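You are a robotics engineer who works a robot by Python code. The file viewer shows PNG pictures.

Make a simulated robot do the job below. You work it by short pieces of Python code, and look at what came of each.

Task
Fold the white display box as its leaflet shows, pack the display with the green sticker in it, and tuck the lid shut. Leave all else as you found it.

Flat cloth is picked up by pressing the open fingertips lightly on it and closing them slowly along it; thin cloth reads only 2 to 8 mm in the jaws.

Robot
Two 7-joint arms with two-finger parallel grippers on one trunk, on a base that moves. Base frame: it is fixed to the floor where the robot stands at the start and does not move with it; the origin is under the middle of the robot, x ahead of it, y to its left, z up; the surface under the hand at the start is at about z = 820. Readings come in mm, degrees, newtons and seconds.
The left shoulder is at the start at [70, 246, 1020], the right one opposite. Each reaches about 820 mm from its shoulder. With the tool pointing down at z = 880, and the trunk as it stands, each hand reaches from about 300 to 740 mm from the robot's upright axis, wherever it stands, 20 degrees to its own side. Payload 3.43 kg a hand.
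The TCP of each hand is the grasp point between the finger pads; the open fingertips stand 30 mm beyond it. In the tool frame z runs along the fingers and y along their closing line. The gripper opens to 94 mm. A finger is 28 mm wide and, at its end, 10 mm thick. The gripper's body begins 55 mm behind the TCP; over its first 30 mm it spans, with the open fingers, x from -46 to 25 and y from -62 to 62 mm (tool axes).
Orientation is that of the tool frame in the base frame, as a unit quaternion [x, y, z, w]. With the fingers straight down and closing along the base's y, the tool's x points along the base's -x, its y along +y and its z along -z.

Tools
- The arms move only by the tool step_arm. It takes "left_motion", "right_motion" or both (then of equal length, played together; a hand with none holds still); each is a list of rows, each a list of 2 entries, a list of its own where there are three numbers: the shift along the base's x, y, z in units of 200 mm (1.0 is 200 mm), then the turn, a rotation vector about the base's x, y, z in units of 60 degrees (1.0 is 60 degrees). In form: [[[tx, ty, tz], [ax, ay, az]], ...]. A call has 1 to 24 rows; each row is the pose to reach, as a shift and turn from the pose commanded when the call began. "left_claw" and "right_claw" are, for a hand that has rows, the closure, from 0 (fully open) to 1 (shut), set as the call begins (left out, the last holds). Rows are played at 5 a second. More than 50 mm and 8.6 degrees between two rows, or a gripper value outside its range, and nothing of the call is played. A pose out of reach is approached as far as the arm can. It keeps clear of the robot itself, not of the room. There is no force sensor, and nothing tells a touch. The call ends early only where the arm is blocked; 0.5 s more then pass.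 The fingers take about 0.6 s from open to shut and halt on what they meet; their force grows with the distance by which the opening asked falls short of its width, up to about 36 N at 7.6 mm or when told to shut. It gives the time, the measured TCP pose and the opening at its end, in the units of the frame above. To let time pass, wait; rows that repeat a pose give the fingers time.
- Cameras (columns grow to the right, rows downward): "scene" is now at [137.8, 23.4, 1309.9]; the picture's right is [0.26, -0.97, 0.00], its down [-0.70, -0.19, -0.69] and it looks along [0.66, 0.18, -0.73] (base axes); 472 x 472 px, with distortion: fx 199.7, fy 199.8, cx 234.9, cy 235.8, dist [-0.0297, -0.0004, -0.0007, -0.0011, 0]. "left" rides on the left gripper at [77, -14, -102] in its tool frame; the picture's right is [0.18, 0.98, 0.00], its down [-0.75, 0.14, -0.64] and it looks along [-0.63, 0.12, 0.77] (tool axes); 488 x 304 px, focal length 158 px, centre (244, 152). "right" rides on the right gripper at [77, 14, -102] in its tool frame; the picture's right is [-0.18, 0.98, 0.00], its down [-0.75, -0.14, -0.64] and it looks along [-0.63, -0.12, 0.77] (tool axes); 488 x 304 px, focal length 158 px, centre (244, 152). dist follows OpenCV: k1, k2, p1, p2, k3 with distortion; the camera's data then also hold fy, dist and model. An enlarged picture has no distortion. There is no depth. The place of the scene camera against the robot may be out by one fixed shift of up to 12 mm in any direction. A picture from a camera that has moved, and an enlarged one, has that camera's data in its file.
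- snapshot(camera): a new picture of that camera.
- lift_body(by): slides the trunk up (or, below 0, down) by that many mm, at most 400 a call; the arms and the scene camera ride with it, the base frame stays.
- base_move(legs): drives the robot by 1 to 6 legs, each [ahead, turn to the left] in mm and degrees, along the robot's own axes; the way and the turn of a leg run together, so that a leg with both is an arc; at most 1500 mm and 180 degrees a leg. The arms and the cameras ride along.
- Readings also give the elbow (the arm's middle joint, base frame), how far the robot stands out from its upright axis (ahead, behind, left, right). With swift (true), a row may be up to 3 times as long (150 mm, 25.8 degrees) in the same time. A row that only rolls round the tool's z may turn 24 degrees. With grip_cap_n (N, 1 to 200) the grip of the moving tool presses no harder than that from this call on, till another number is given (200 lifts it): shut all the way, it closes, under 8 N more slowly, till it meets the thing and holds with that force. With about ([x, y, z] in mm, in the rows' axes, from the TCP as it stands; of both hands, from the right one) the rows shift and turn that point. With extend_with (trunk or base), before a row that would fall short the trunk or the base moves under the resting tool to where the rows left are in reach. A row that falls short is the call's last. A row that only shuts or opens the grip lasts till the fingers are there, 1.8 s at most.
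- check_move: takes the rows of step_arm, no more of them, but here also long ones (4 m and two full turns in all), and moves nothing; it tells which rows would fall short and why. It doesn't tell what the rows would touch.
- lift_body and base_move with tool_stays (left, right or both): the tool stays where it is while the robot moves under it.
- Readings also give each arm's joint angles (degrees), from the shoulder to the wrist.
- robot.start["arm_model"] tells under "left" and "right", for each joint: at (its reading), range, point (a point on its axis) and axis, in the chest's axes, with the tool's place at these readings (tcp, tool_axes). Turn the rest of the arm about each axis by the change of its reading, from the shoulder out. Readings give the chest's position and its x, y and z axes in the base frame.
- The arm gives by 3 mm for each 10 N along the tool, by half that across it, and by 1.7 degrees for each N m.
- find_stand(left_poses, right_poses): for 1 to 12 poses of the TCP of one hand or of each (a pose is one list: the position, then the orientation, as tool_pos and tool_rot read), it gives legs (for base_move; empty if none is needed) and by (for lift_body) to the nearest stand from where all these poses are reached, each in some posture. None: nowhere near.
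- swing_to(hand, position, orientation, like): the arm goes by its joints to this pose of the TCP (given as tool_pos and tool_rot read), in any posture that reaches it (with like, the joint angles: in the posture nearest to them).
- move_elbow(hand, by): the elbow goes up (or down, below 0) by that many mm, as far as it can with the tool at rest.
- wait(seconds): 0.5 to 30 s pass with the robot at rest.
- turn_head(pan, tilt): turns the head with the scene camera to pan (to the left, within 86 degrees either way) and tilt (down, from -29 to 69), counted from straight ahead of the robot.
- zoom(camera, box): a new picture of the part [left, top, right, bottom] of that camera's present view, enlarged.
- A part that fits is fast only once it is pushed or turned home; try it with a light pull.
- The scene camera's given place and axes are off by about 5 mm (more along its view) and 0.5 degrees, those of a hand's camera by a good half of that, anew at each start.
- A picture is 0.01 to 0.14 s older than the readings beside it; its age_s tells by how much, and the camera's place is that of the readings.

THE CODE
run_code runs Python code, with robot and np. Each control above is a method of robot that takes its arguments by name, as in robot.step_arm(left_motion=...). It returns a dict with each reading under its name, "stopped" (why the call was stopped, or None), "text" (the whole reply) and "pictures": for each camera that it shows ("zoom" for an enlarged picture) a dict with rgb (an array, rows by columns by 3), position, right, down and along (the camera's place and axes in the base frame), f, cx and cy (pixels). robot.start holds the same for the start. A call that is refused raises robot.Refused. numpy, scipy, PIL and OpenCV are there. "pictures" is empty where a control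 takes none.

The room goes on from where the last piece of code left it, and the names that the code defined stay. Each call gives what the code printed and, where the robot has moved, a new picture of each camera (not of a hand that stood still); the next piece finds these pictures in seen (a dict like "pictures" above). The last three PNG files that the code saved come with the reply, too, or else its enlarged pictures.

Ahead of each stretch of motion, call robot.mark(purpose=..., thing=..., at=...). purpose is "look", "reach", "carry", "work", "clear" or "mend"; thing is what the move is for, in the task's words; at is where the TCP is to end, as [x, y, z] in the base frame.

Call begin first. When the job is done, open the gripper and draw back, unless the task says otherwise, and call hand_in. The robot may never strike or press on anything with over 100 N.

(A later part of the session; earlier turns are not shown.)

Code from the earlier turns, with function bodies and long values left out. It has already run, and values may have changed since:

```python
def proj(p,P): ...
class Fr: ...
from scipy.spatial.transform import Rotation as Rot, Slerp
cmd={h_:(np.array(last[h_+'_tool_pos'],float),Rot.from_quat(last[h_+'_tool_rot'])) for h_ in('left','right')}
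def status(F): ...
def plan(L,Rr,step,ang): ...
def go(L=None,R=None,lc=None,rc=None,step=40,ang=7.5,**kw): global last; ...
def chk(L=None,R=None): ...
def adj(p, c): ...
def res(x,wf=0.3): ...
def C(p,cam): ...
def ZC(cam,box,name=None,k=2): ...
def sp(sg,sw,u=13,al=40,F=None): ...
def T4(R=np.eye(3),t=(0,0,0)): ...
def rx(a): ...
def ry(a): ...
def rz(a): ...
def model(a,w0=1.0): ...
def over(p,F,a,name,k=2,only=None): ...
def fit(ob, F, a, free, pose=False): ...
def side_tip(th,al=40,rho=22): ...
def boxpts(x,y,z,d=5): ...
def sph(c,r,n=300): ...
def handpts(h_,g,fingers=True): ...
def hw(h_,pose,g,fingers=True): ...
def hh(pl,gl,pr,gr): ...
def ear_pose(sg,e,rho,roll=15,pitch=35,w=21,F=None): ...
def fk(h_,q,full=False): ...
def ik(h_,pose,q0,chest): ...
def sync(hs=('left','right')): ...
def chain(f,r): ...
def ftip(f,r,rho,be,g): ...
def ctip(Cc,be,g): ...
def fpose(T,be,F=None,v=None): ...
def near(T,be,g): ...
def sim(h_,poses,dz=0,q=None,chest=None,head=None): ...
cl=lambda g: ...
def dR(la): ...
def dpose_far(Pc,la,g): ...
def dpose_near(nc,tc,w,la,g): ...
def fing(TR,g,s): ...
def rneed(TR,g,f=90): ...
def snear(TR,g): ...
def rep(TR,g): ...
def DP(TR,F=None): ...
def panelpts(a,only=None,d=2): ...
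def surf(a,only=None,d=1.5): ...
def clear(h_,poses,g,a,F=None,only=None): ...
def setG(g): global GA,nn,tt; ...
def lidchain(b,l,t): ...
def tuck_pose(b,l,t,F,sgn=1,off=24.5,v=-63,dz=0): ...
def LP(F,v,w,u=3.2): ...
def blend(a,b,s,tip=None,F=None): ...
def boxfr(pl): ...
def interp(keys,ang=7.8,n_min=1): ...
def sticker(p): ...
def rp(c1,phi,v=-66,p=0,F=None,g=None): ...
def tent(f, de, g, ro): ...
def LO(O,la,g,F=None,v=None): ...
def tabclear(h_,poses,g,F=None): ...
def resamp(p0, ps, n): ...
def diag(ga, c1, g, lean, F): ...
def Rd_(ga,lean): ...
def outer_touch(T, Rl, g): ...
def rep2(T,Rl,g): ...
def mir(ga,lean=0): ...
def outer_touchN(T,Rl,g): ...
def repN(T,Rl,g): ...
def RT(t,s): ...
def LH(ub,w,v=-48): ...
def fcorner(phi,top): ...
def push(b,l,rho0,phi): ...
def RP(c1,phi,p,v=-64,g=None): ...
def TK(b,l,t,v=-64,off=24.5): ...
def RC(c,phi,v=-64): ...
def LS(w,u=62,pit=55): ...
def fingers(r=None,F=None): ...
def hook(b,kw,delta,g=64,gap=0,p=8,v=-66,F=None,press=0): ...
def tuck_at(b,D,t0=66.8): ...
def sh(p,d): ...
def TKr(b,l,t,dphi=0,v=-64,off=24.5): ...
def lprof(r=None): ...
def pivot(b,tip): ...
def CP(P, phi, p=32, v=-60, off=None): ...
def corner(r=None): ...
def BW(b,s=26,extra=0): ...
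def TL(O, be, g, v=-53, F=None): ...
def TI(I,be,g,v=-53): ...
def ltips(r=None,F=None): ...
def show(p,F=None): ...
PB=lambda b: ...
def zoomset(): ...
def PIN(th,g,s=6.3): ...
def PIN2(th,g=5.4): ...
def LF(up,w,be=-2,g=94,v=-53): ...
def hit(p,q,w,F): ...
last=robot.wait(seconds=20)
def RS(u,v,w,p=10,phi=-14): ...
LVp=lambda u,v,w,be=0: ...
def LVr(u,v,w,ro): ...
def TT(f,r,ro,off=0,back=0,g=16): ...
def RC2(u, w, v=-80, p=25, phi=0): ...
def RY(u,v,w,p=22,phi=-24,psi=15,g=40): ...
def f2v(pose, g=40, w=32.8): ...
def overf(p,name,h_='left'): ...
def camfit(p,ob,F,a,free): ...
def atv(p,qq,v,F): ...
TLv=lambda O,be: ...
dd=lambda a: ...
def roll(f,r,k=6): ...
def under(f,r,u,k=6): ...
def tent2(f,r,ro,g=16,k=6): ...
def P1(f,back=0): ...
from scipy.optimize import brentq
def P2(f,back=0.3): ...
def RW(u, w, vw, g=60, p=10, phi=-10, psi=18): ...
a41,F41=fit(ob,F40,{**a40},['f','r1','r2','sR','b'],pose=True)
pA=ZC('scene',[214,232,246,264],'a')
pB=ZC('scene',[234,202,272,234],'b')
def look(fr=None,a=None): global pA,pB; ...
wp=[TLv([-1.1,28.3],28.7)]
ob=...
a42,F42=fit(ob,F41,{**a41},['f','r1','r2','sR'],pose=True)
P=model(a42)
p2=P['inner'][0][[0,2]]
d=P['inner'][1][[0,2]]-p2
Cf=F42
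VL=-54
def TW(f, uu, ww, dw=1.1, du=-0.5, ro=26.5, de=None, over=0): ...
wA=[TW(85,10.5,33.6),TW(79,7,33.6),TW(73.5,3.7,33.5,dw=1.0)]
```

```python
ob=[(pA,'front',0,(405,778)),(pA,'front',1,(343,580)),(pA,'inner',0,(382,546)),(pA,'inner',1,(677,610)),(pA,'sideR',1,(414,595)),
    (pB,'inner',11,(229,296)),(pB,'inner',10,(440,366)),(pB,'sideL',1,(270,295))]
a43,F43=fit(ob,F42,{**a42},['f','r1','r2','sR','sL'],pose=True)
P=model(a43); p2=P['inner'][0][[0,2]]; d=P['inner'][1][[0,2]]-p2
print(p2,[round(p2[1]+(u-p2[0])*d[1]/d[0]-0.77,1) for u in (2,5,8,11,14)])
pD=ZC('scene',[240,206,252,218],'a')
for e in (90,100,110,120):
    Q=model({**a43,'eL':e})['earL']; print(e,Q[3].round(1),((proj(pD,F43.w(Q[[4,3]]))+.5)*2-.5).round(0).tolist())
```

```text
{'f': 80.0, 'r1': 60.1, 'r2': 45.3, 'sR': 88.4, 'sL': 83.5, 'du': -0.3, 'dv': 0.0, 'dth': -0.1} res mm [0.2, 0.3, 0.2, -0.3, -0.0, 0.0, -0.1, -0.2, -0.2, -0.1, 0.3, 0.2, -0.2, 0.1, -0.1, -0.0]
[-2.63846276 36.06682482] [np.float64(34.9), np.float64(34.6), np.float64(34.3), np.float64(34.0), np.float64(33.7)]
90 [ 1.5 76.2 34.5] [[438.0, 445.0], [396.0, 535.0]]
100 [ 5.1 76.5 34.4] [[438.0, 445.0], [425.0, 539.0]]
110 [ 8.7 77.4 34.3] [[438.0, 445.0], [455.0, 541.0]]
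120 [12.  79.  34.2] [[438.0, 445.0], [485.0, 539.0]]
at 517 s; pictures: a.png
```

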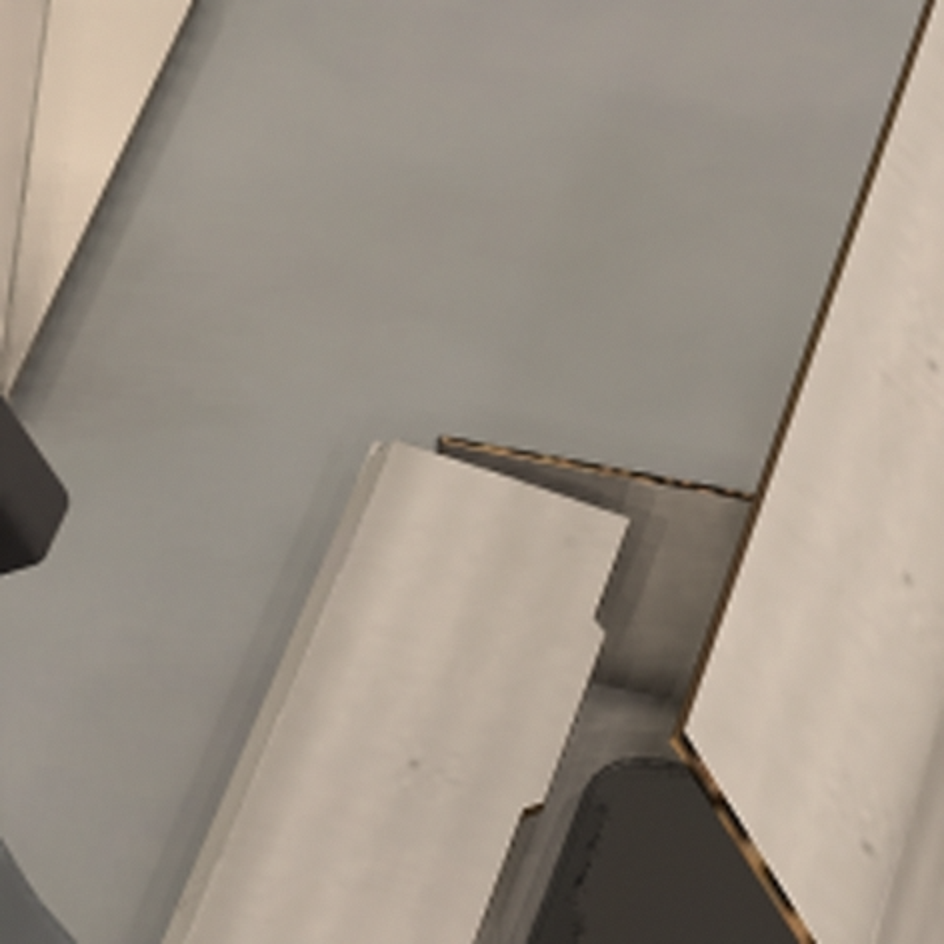

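```python
def TR(f,uu,ww,rho,d=(0,0),de=None,be=None):
    r=brentq(lambda r:under(f,r,uu)+0.4-ww,180-f-20,180-f+60) if de is None else 180-f+de
    p1,p2,dv=roll(f,r); I=p2+0.75*np.array([-dv[1],dv[0]])+rho*dv
    be=tent2(f,r,26.5,16.2)[1] if be is None else be
    print(f,'r',round(r,1),'de',round(f+r-180,1),'p2',p2.round(1),'I',I.round(1),'be',round(be,1))
    return TI(I+np.array(d),be,16.2,VL)
Cf=F43
print(Cf.l(cmd['left'][0]).round(1))
w0=TR(80,5,34.6,9.7,(-1.9,-0.1),be=32.1); print(Cf.l(w0[0]).round(1))
wp=[TR(75,3.5,33.7,9.7,(-1.9,-0.1),be=32),TR(70,0.8,32.3,9.7,(-1.9,-0.1),be=31),TR(65,0,31.1,9.7,(-1.9,-0.3),be=30)]
robot.mark(purpose='mend',thing='far corner flap under the front wall',at=wp[-1][0].round(0).tolist())
go(L=wp,step=2,ang=3)
status(Cf); print(ltips()); look()
```

```text
[-17.  -54.   55.4]
80 r 105.7 de 5.7 p2 [-2.7 35.7] I [ 7.  35.5] be 32.1
[-17.3 -54.   55.4]
75 r 112.2 de 7.2 p2 [-5.6 35.2] I [ 4.1 34.7] be 32
70 r 120.5 de 10.5 p2 [-8.4 34.4] I [ 1.3 33.3] be 31
65 r 124.9 de 9.9 p2 [-11.2  33.4] I [-1.5 32.5] be 30
left tip [ -7.4 -57.6  30.8] err [ 2.4 -3.5  3.7] [ 0.1 -0.4 -0.4] w 16.9 q [81.9, 55.1, 103.1, 99.3, -43.4, -91.6, -112.5]
right tip [ 84.7 -86.4  24.4] err [ 0.4 -3.   1.9] [-0.1  0.1  0.4] w 60.3 q [105.4, 8.3, 54.5, 124.3, -28.7, 108.9, -78.7]
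t 518.4 chest [16.5, 9.0, 1021.2] stopped None
[array([-14.7, -57.5,  26.6]), array([ -0.2, -57.6,  35.1])]
at 518 s; pictures: scene, left, a.png, b.png
```

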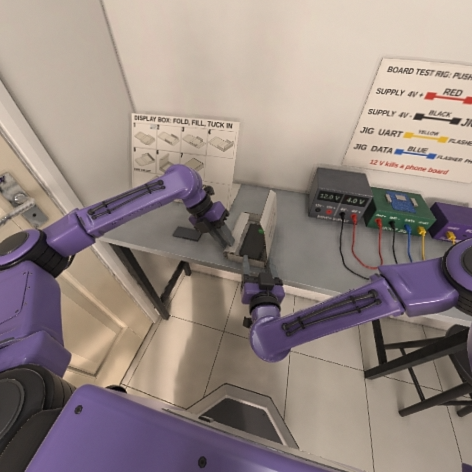

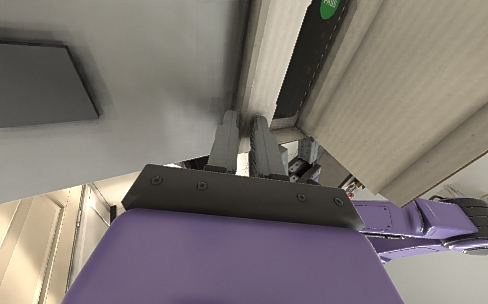

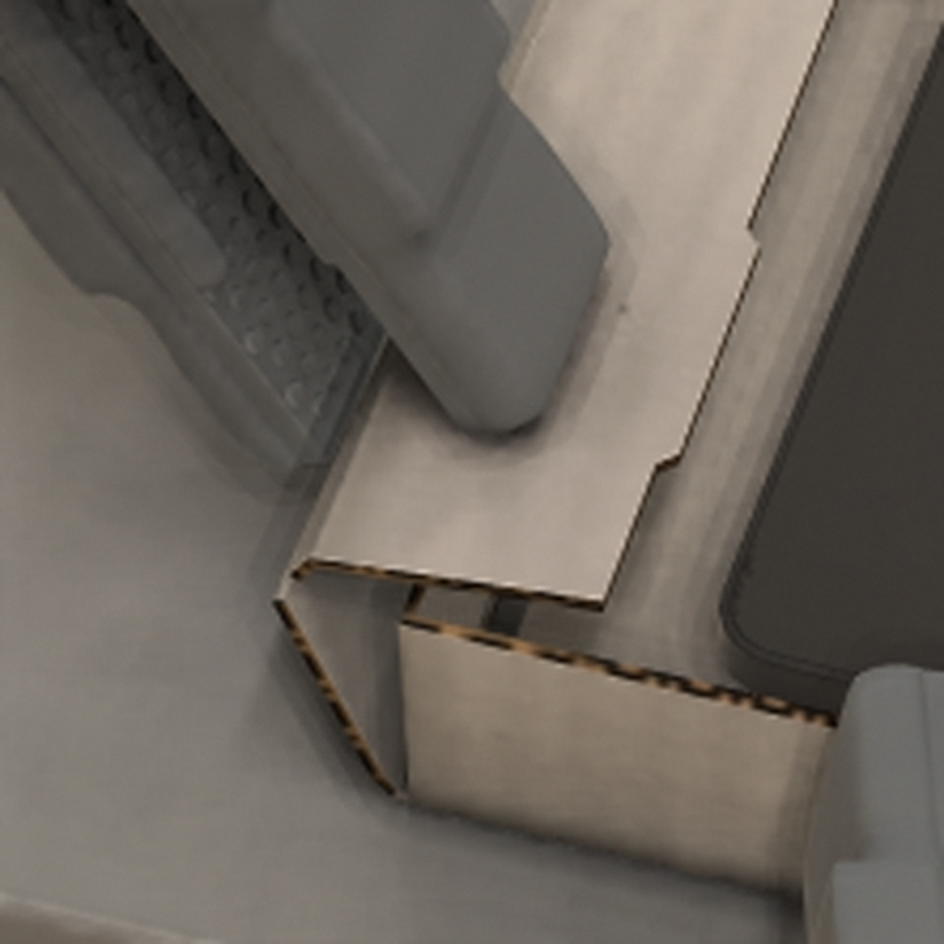

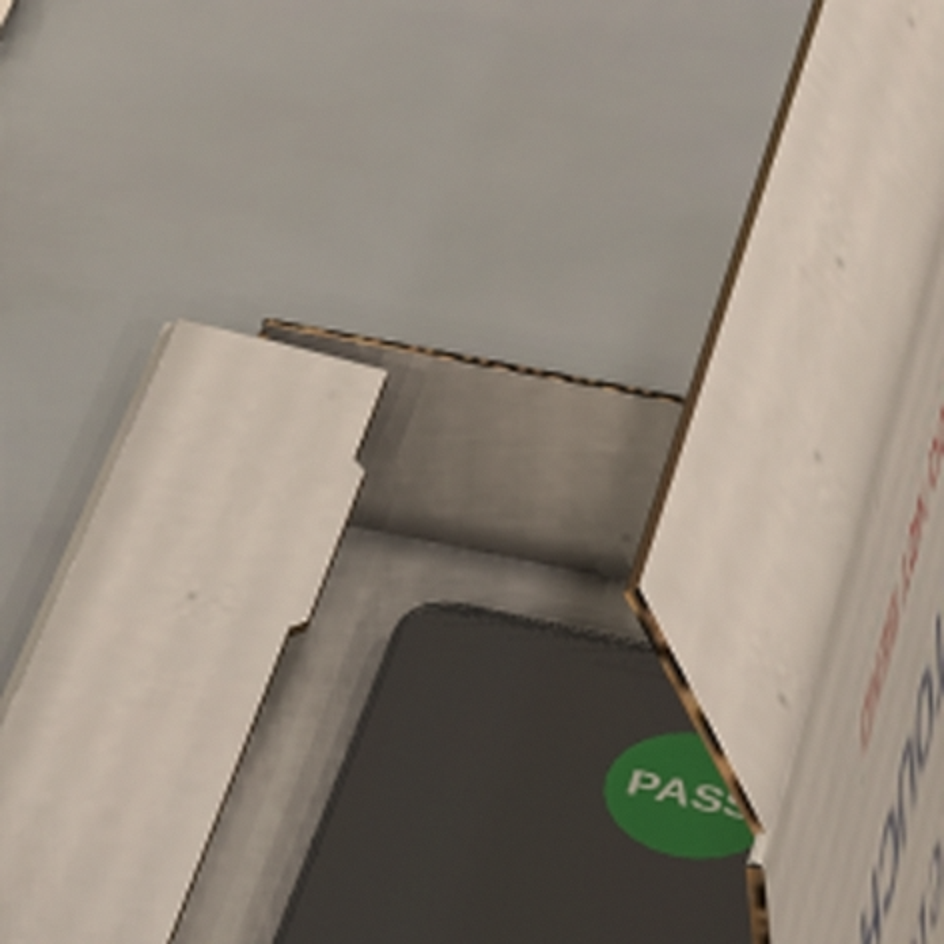

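```python
ob=[(pA,'front',0,(399,800)),(pA,'front',1,(278,599)),(pA,'inner',0,(308,562)),(pA,'inner',1,(604,607)),(pA,'sideR',1,(402,624)),
    (pB,'inner',11,(177,321)),(pB,'inner',10,(388,372)),(pB,'sideL',1,(265,322))]
a44,F44=fit(ob,F43,{**a43},['f','r1','r2','sR','sL'],pose=True)
P=model(a44); p2=P['inner'][0][[0,2]]; d=P['inner'][1][[0,2]]-p2
print(p2,[round(p2[1]+(u-p2[0])*d[1]/d[0]-0.77,1) for u in (0,2,5,8)])
pD=ZC('scene',[240,208,250,218],'a')
pC=ZC('scene',[205,180,335,310],'b')
for e in (80,90,100,110):
    Q=model({**a44,'eL':e})['earL']; print(e,Q[3].round(1),((proj(pD,F44.w(Q[[4,3]]))+.5)*2-.5).round(0).tolist())
```

```text
{'f': 68.2, 'r1': 62.8, 'r2': 48.5, 'sR': 86.9, 'sL': 84.7, 'du': -0.2, 'dv': 0.2, 'dth': -0.2} res mm [0.1, 0.2, 0.0, -0.2, 0.2, 0.1, -0.3, -0.1, -0.0, -0.0, 0.3, -0.1, -0.3, 0.1, -0.0, -0.0]
[-9.62032029 34.66380734] [np.float64(34.0), np.float64(34.0), np.float64(34.0), np.float64(34.1)]
80 [-2.1 75.8 34.1] [[461.0, 447.0], [390.0, 534.0]]
90 [ 1.5 75.5 34.1] [[461.0, 447.0], [418.0, 541.0]]
100 [ 5.1 75.8 34.1] [[461.0, 447.0], [447.0, 545.0]]
110 [ 8.7 76.8 34. ] [[461.0, 447.0], [477.0, 546.0]]
at 518 s; pictures: a.png, b.png
```

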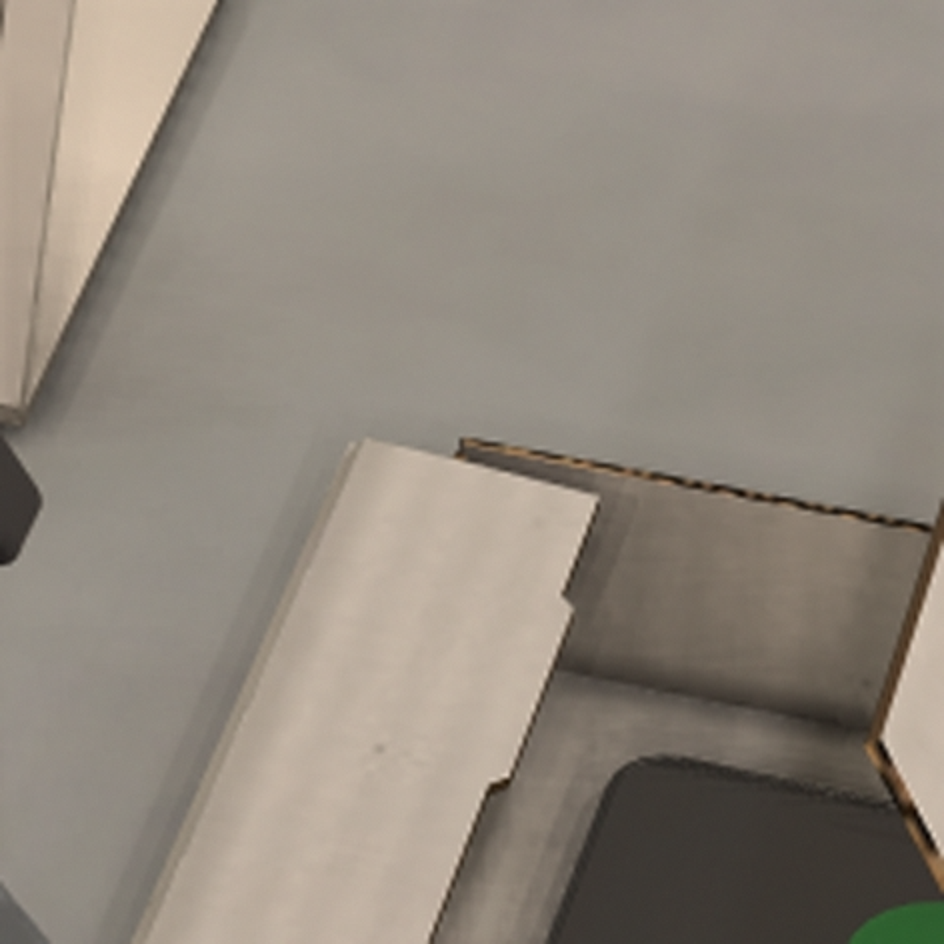

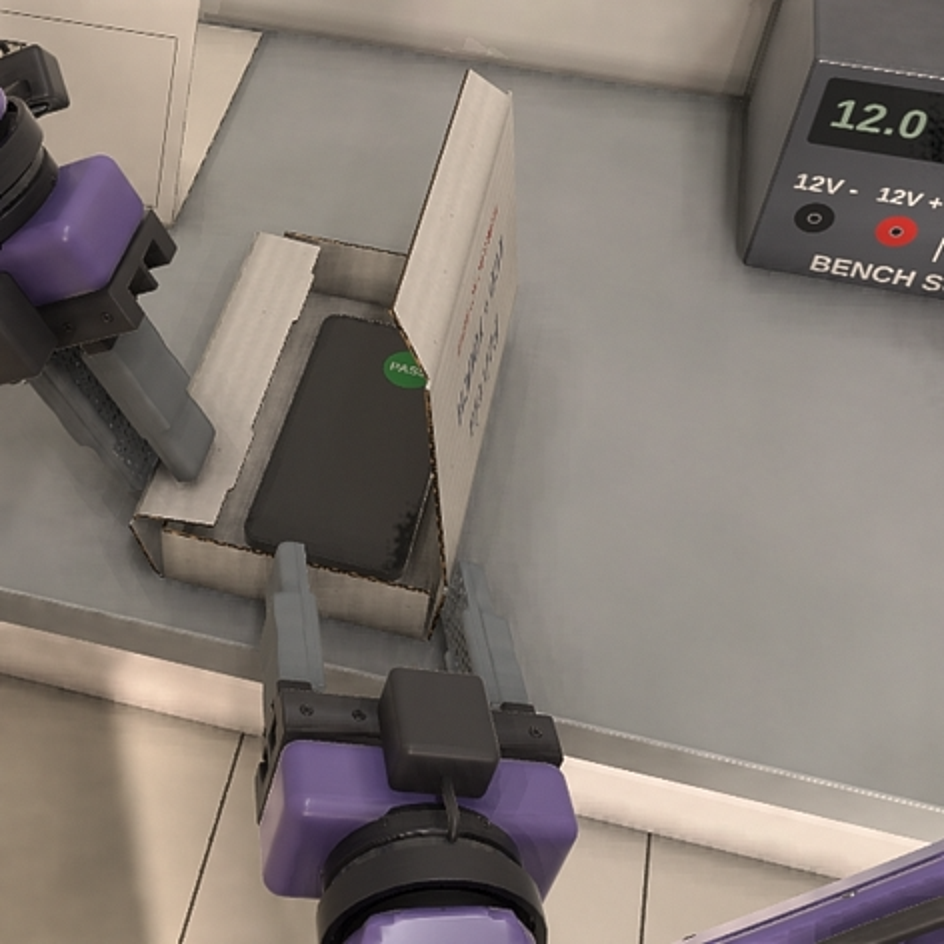

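```python
wp=[sh(cmd['left'],[-4,0,-0.2])]
robot.mark(purpose='mend',thing='far side wall of the display box',at=wp[-1][0].round(0).tolist())
go(L=wp,step=1.5,ang=3)
status(Cf); print(ltips()); look()
```

```text
left tip [-13.2 -57.1  30.6] err [ 0.7 -3.1  3.7] [ 0.1 -0.4 -0.3] w 16.8 q [81.9, 55.6, 103.0, 99.2, -43.2, -91.8, -113.0]
right tip [ 84.3 -87.6  25.2] err [ 0.  -4.2  2.7] [0.1 0.  0.5] w 60.3 q [105.4, 8.4, 54.5, 124.3, -28.7, 108.8, -78.6]
t 519.5 chest [16.4, 9.3, 1021.2] stopped None
[array([-20.4, -57.1,  26.4]), array([ -5.9, -57.2,  34.9])]
at 520 s; pictures: scene, left, a.png, b.png
```

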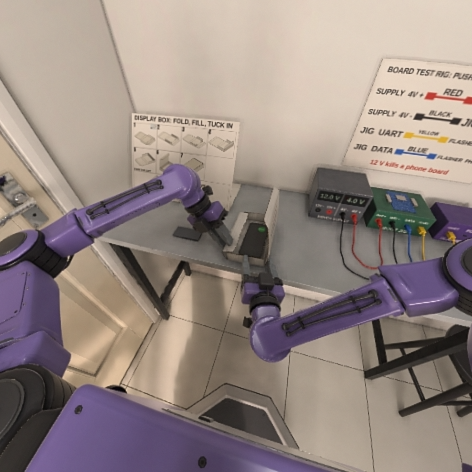

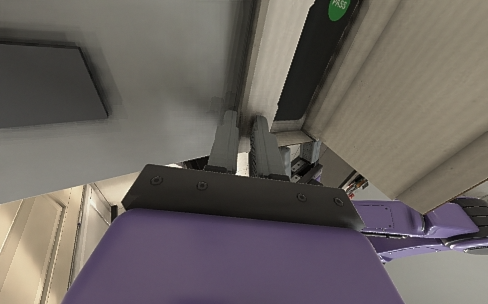

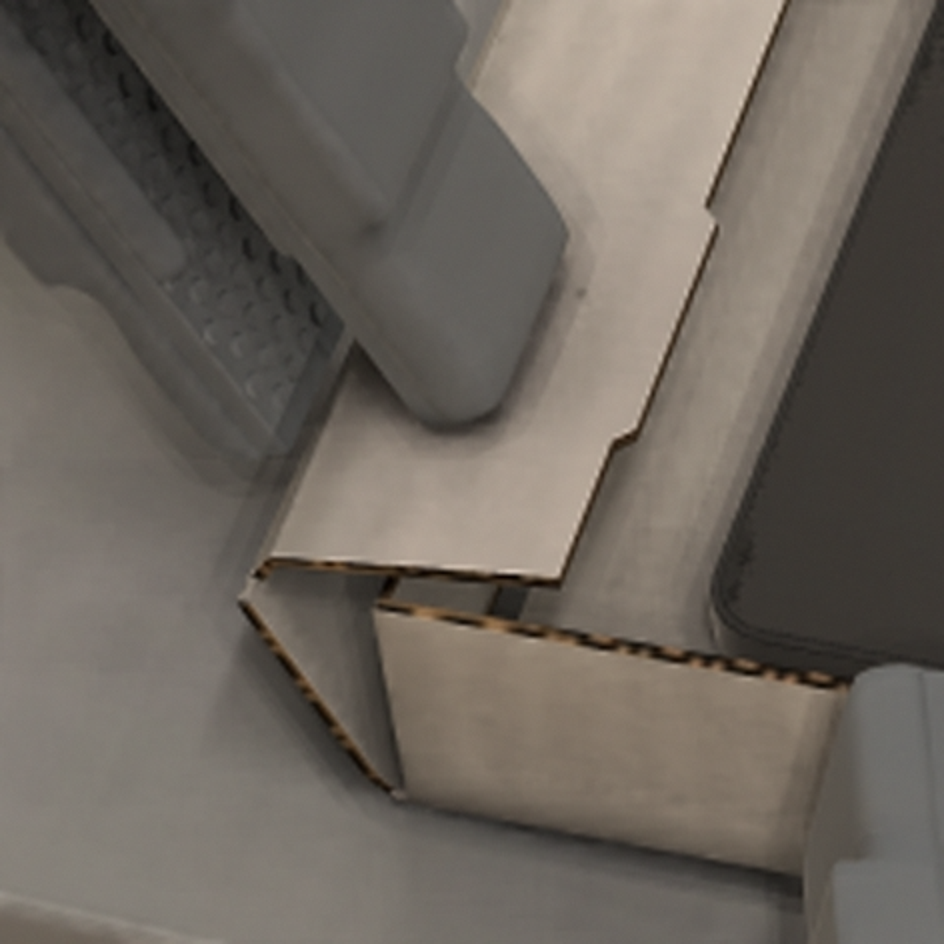

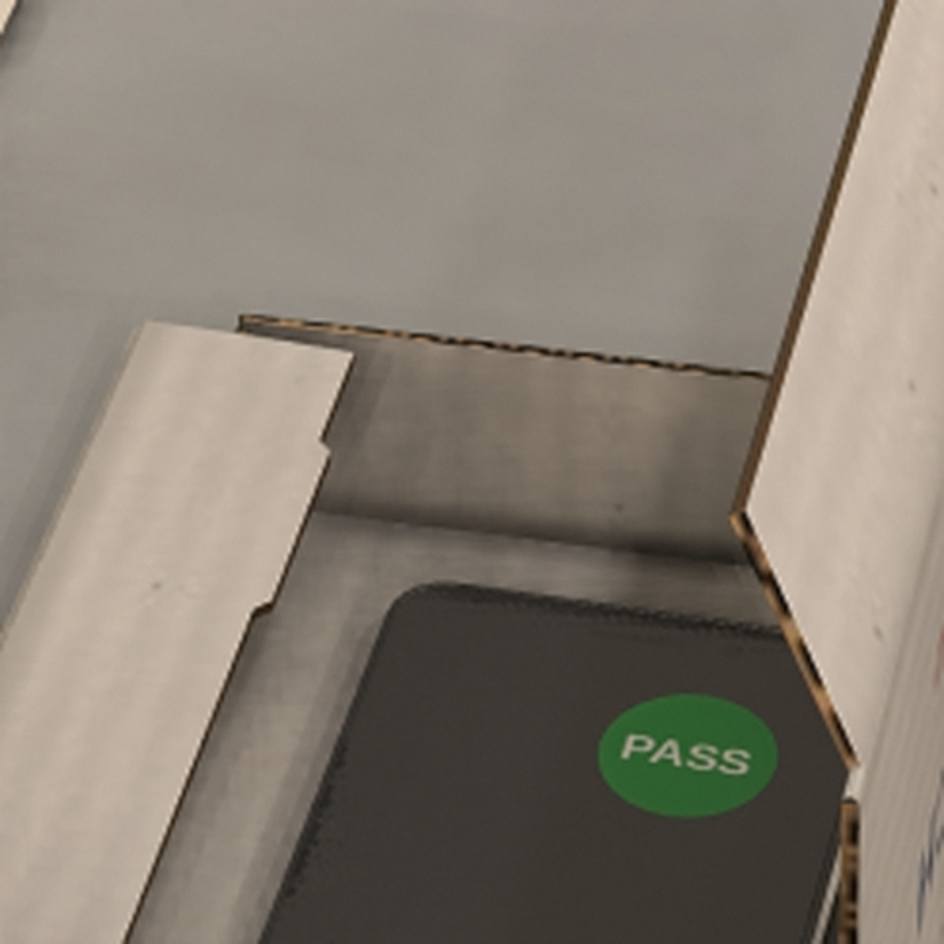

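```python
wp=[sh(cmd['left'],[4.5,0,1.0]),sh(cmd['left'],[7.5,0,2.0])]
robot.mark(purpose='mend',thing='display box',at=wp[-1][0].round(0).tolist())
go(L=wp,step=1.5,ang=3)
status(Cf); print(ltips()); look()
pC=ZC('scene',[205,180,335,310],'c')
```

```text
left tip [ -9.3 -56.3  30.7] err [-2.8 -2.3  1.9] [ 0.2 -0.1 -0.2] w 16.0 q [82.4, 54.9, 102.7, 99.3, -43.5, -91.8, -112.1]
right tip [ 84.4 -87.2  25.1] err [ 0.1 -3.9  2.6] [ 0.1 -0.   0.4] w 60.3 q [105.4, 8.4, 54.6, 124.4, -28.6, 108.9, -78.7]
t 521.2 chest [17.3, 9.4, 1020.9] stopped None
[array([-16.2, -56.2,  26.7]), array([ -2.4, -56.3,  34.8])]
at 521 s; pictures: scene, left, a.png, b.png, c.png
```

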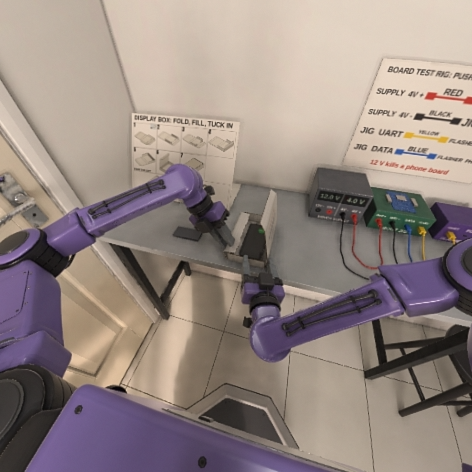

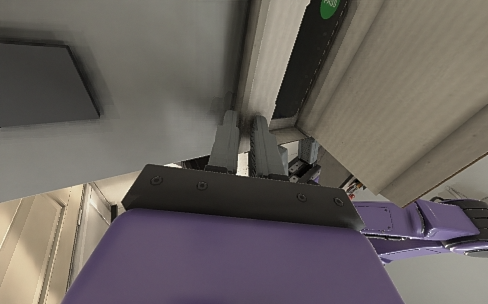

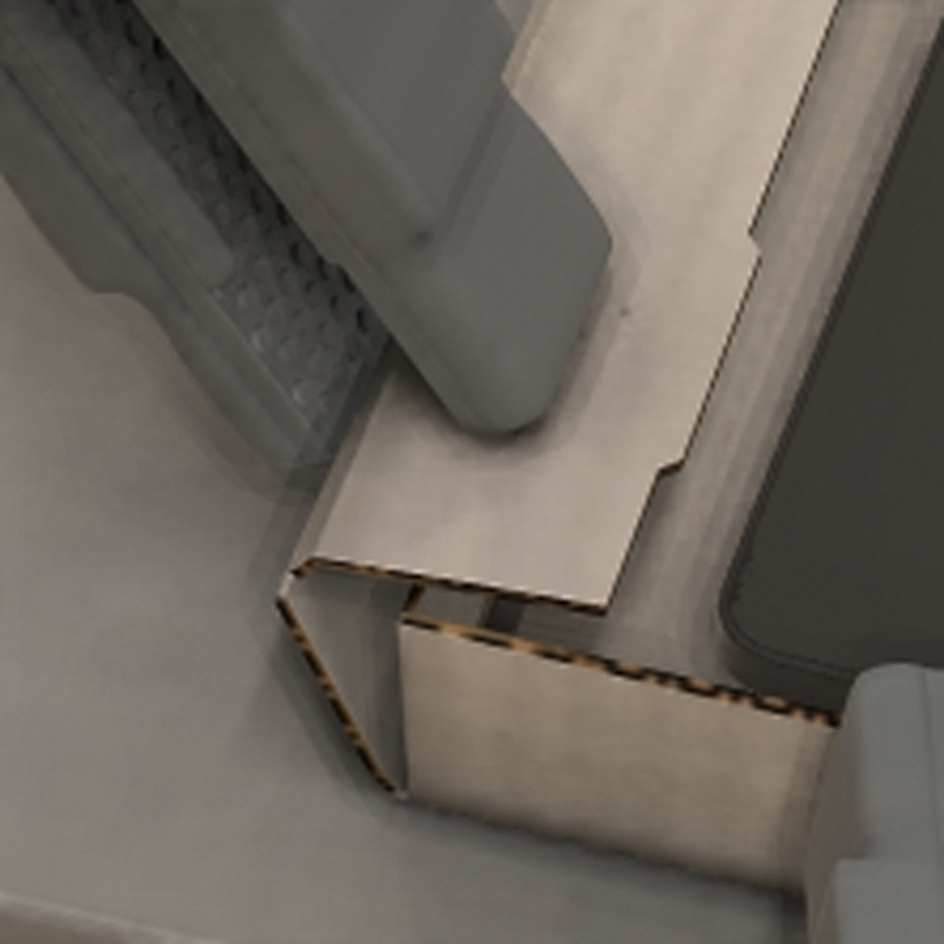

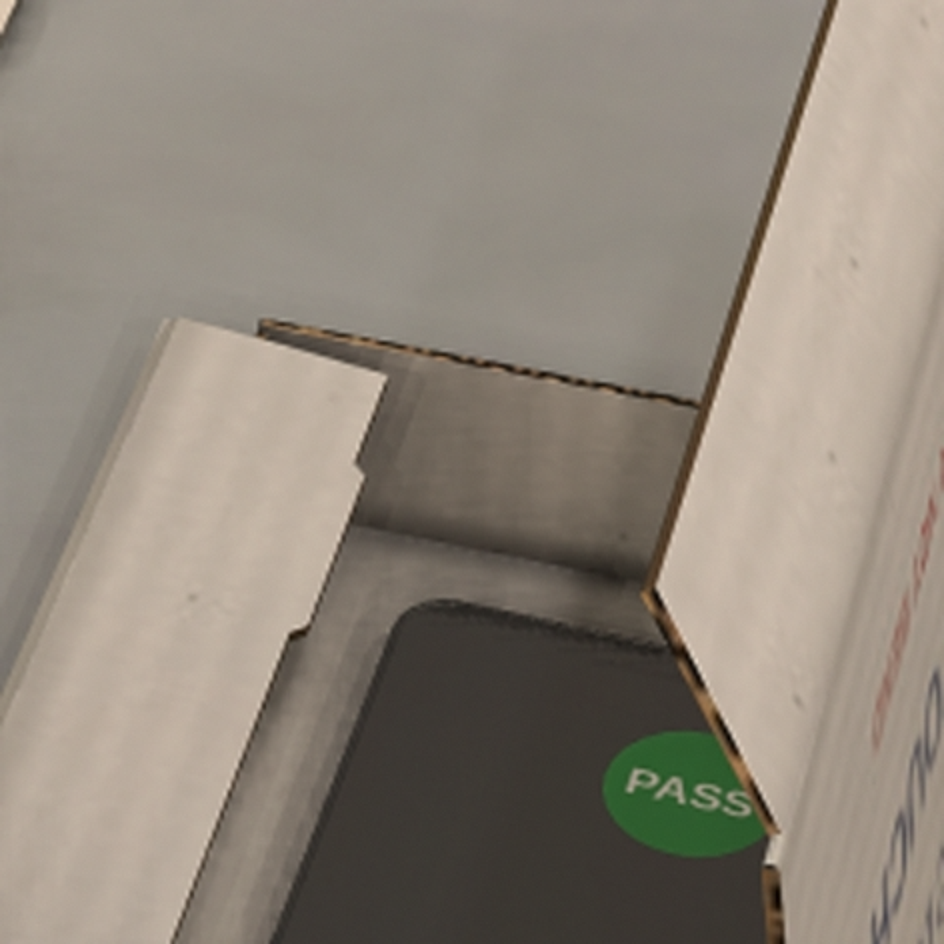

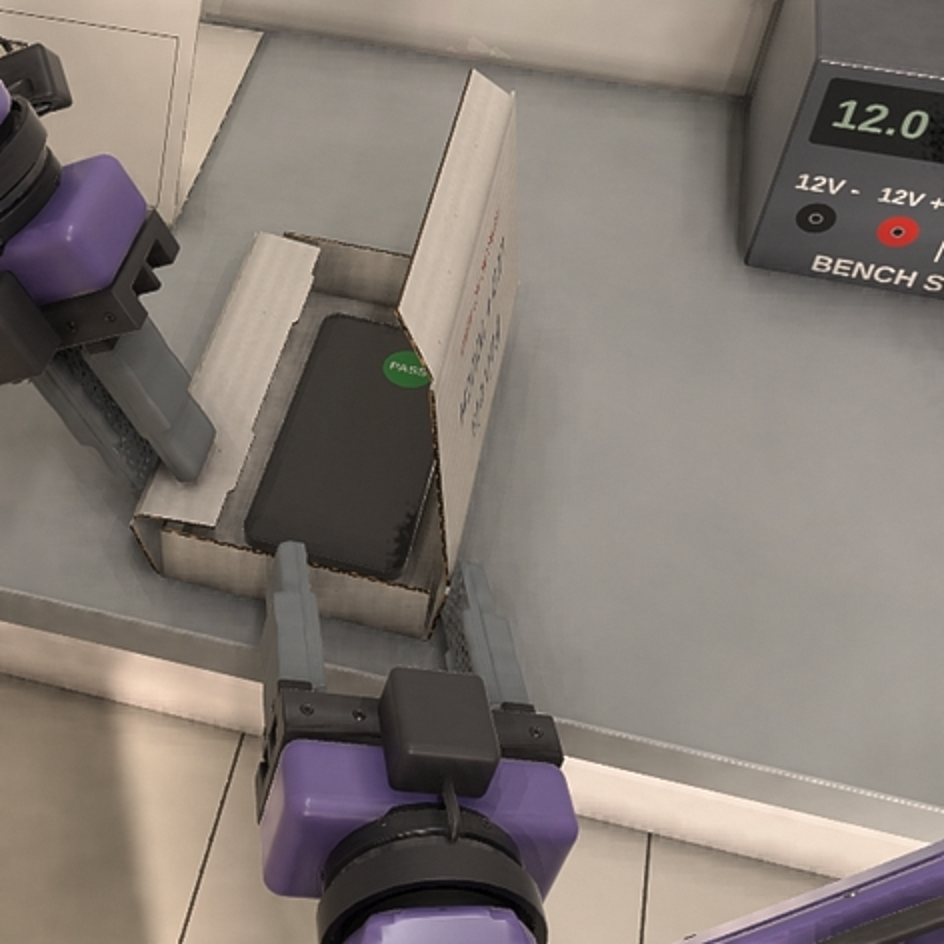

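```python
Cf=F44
w0=TR(68.2,0,34.0,9.7,(0.1,-1.0),be=30); print(Cf.l(w0[0]).round(1),Cf.l(cmd['left'][0]).round(1))
wp=[TR(f,uu,ww,9.7,(0.3,-0.8),be=30) for f,uu,ww in ((75,4.1,34.05),(81,7.7,33.6),(86,10.8,32.9),(90,13.3,32.0))]
robot.mark(purpose='work',thing='front wall of the display box',at=wp[-1][0].round(0).tolist())
go(L=wp,step=2,ang=3)
status(Cf); print(ltips()); look()
pS=ZC('scene',[236,248,278,280],'c')
```

```text
68.2 r 111.5 de -0.3 p2 [-9.7 34.3] I [ 0.  35.1] be 30
[-21.5 -54.   54.9] [-21.1 -54.3  54.8]
75 r 110.0 de 5.0 p2 [-5.7 35.3] I [ 4.1 35.2] be 30
81 r 109.0 de 10.0 p2 [-2.  35.7] I [ 7.7 34.7] be 30
86 r 108.2 de 14.2 p2 [ 1.  35.8] I [10.6 34.1] be 30
90 r 108.1 de 18.1 p2 [ 3.5 35.6] I [12.9 33.3] be 30
left tip [  4.  -55.2  28.9] err [-2.5 -1.3  1.6] [0.1 0.2 0.1] w 16.6 q [82.8, 53.2, 101.9, 99.3, -44.7, -90.8, -110.9]
right tip [ 86.6 -87.4  25.5] err [ 1.6 -4.2  3. ] [-0.  -0.1  0.1] w 60.6 q [105.4, 8.3, 54.5, 124.3, -28.6, 109.0, -78.7]
t 523.2 chest [17.5, 9.7, 1021.0] stopped None
[array([ -3.2, -55.2,  24.7]), array([ 11.2, -55.2,  33. ])]
at 523 s; pictures: scene, left, a.png, b.png, c.png
```

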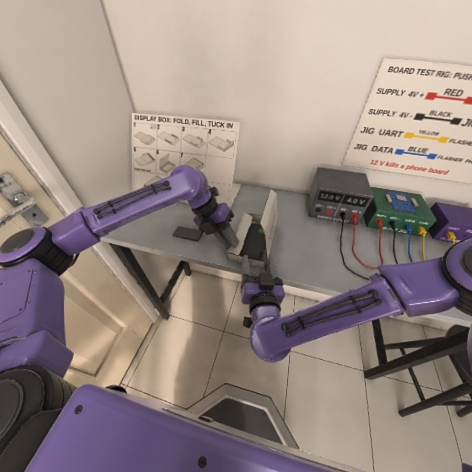

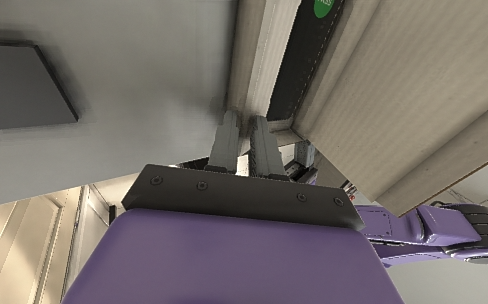

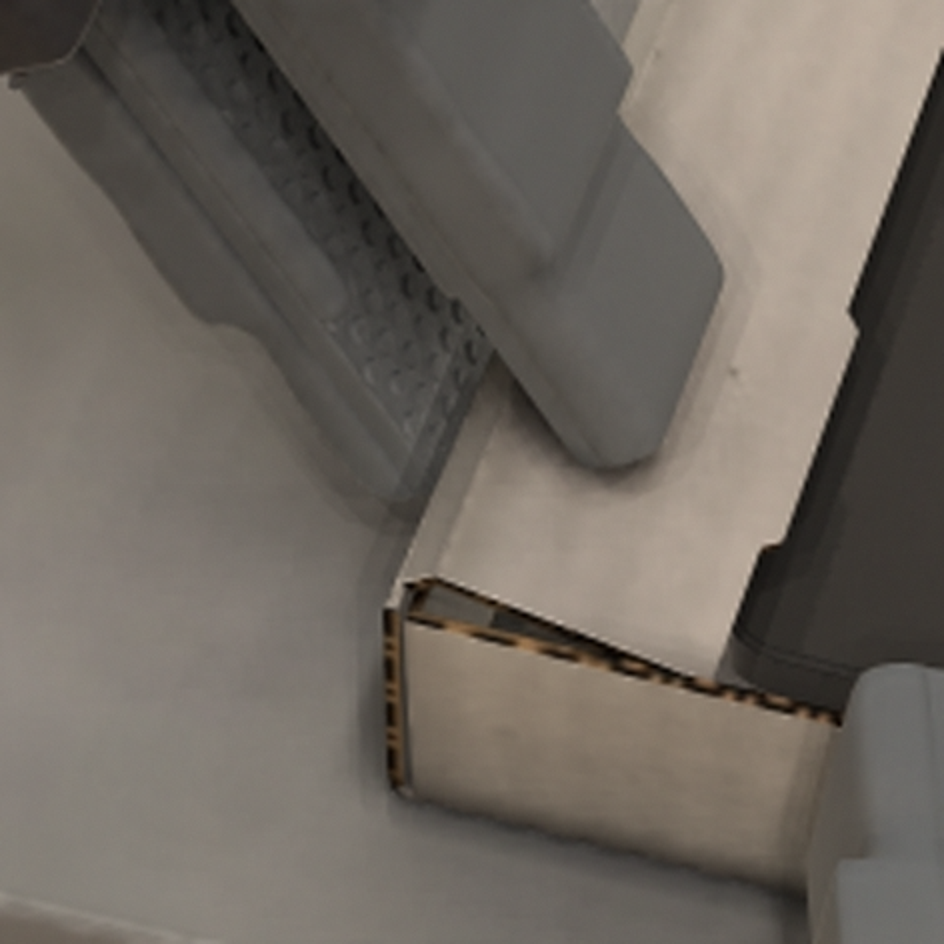

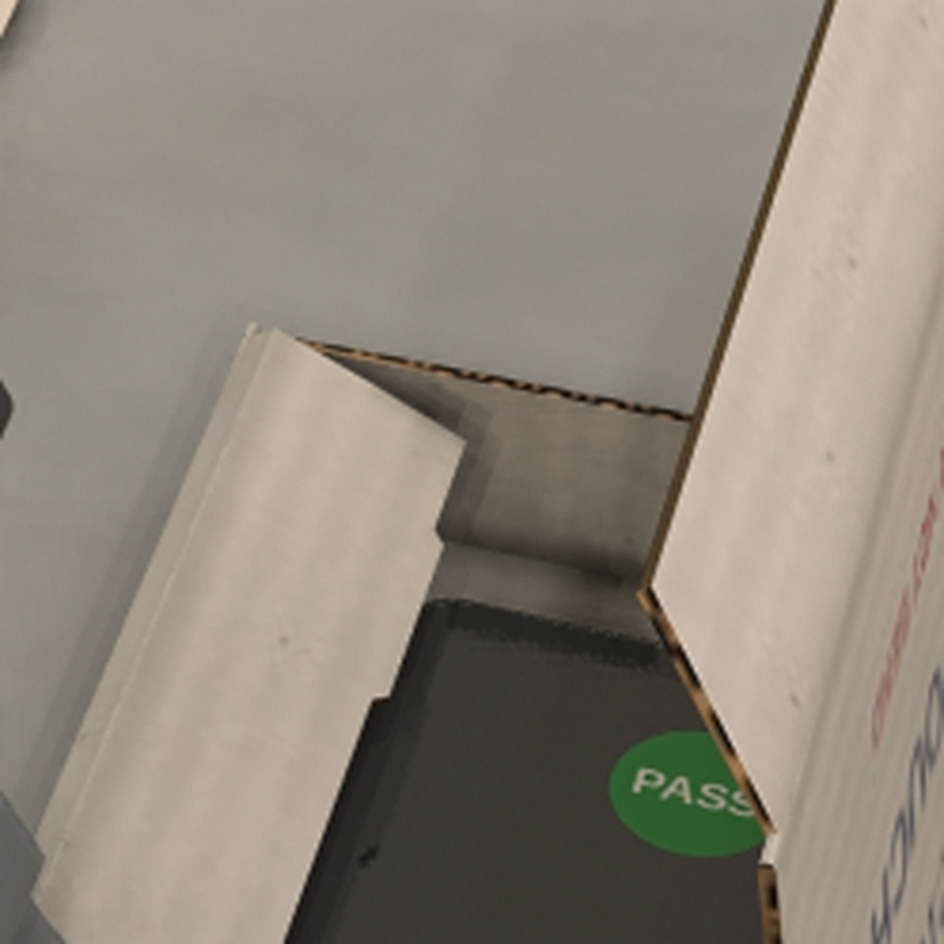

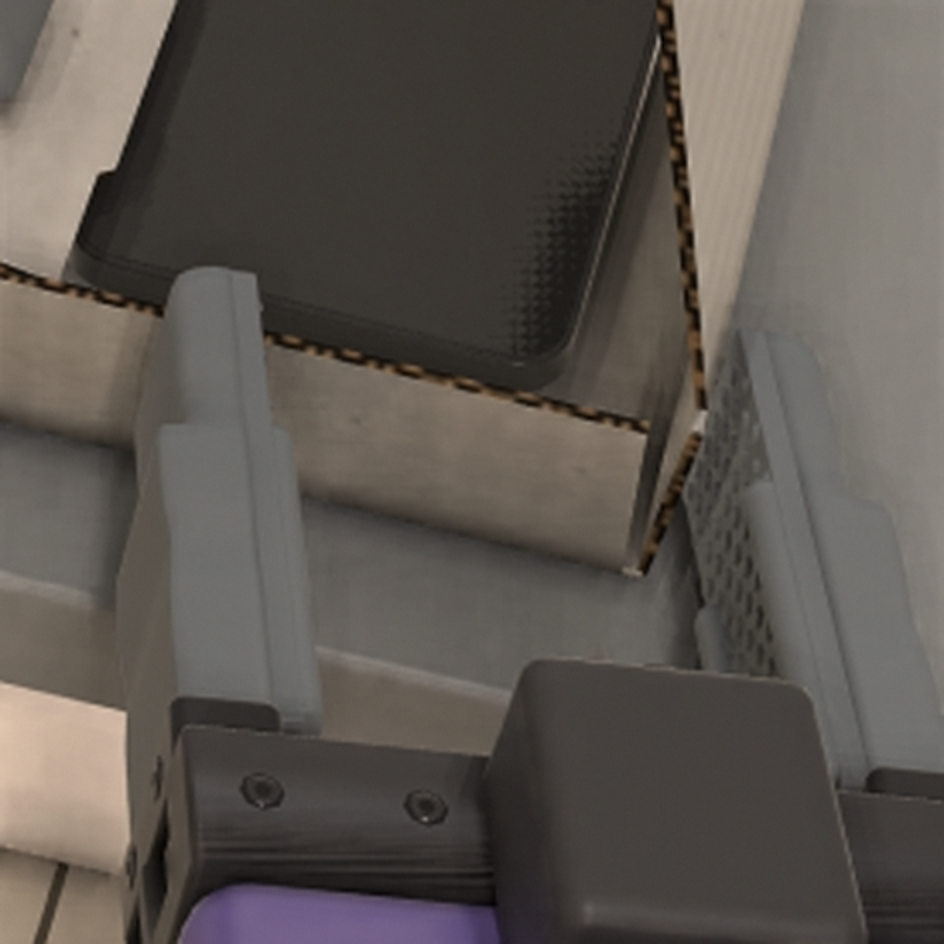

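```python
ob=[(pA,'front',0,(399,794)),(pA,'front',1,(390,610)),(pA,'inner',0,(432,581)),(pA,'inner',1,(715,685)),(pA,'sideR',1,(408,617)),
    (pB,'inner',11,(273,328)),(pB,'inner',10,(466,440)),(pS,'back',0,(642,574)),(pS,'back',1,(699,432))]
a45,F45=fit(ob,F44,{**a44},['f','r1','r2','sR','b'],pose=True)
print('far top edge',hit(pB,(310,345),33.2,F45),hit(pB,(690,418),33.2,F45))
P=model(a45); p2=P['inner'][0][[0,2]]; d=P['inner'][1][[0,2]]-p2
print(p2,[round(p2[1]+(u-p2[0])*d[1]/d[0]-0.77,1) for u in (5,8,11,14)])
Rm=Rot.from_quat(last['right_tool_rot']).as_matrix(); s=np.sign((Cf.R.T@Rm[:,1])[0])
print('pad corner meas',F45.l(np.array(last['right_tool_pos'])+Rm@np.array([14,s*30.3,30])).round(1),'cmd',F45.l(cmd['right'][0]+cmd['right'][1].as_matrix()@np.array([14,s*30.3,30])).round(1))
pR=ZC('right',[195,100,255,170],'a')
```

```text
{'f': 89.7, 'r1': 67.4, 'r2': 42.5, 'sR': 87.7, 'b': 83.1, 'du': -0.5, 'dv': 0.7, 'dth': -0.0} res mm [0.4, 0.5, 0.2, -0.5, 0.3, 0.1, -0.4, 0.0, -0.1, -0.0, 0.1, 0.2, -0.1, -0.3, -0.4, 0.1, 0.0, -0.1]
far top edge [ 8.5 92.4 33.2] [62.5 92.4 33.2]
[ 3.52823933 35.55671076] [np.float64(34.3), np.float64(33.2), np.float64(32.1), np.float64(31.1)]
pad corner meas [114.3 -82.8   6.7] cmd [112.7 -78.5   3.7]
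at 523 s; pictures: a.png
```

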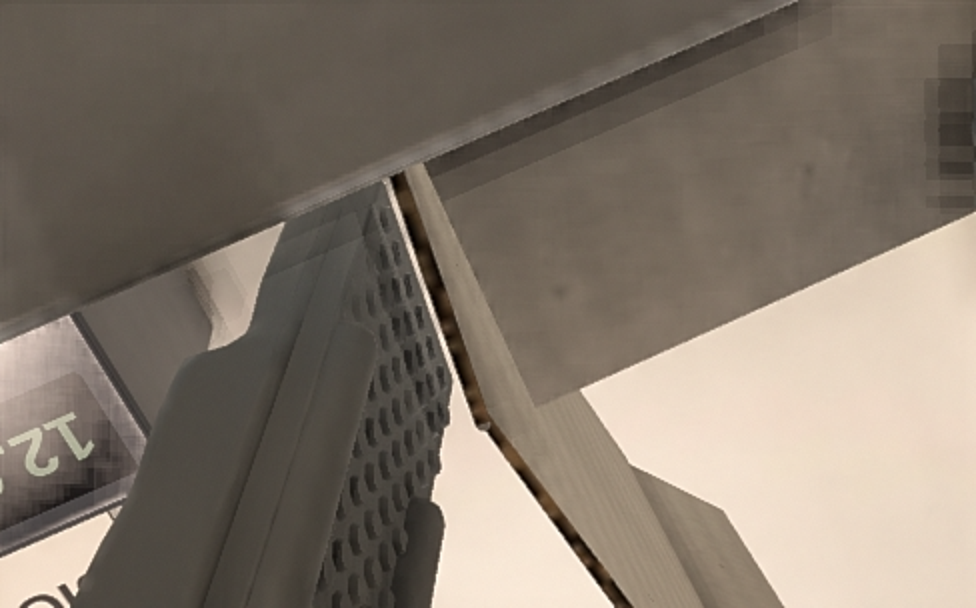

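```python
Cf=F45
wr=[sh(cmd['right'],[0,0,5]),sh(cmd['right'],[-4,0.5,5])]
robot.mark(purpose='mend',thing='rear wall of the display box',at=wr[-1][0].round(0).tolist())
go(R=wr,L=[cmd['left'],cmd['left'],sh(cmd['left'],[0.5,0,0])],step=2.6)
status(Cf); print(ltips()); look()
pS=ZC('scene',[236,248,278,280],'c')
```

```text
left tip [  5.3 -55.4  28.8] err [-2.2 -0.8  1.6] [0.1 0.4 0.1] w 16.5 q [82.9, 53.1, 101.8, 99.1, -44.7, -90.9, -110.9]
right tip [ 84.3 -87.1  27.8] err [ 2.5 -3.9  0.5] [-0.2 -0.2 -0.3] w 61.0 q [105.8, 8.1, 55.3, 124.1, -27.4, 109.0, -79.3]
t 524.4 chest [17.5, 9.3, 1021.0] stopped None
[array([ -1.9, -55.4,  24.7]), array([ 12.4, -55.4,  32.9])]
at 524 s; pictures: scene, right, a.png, b.png, c.png
```

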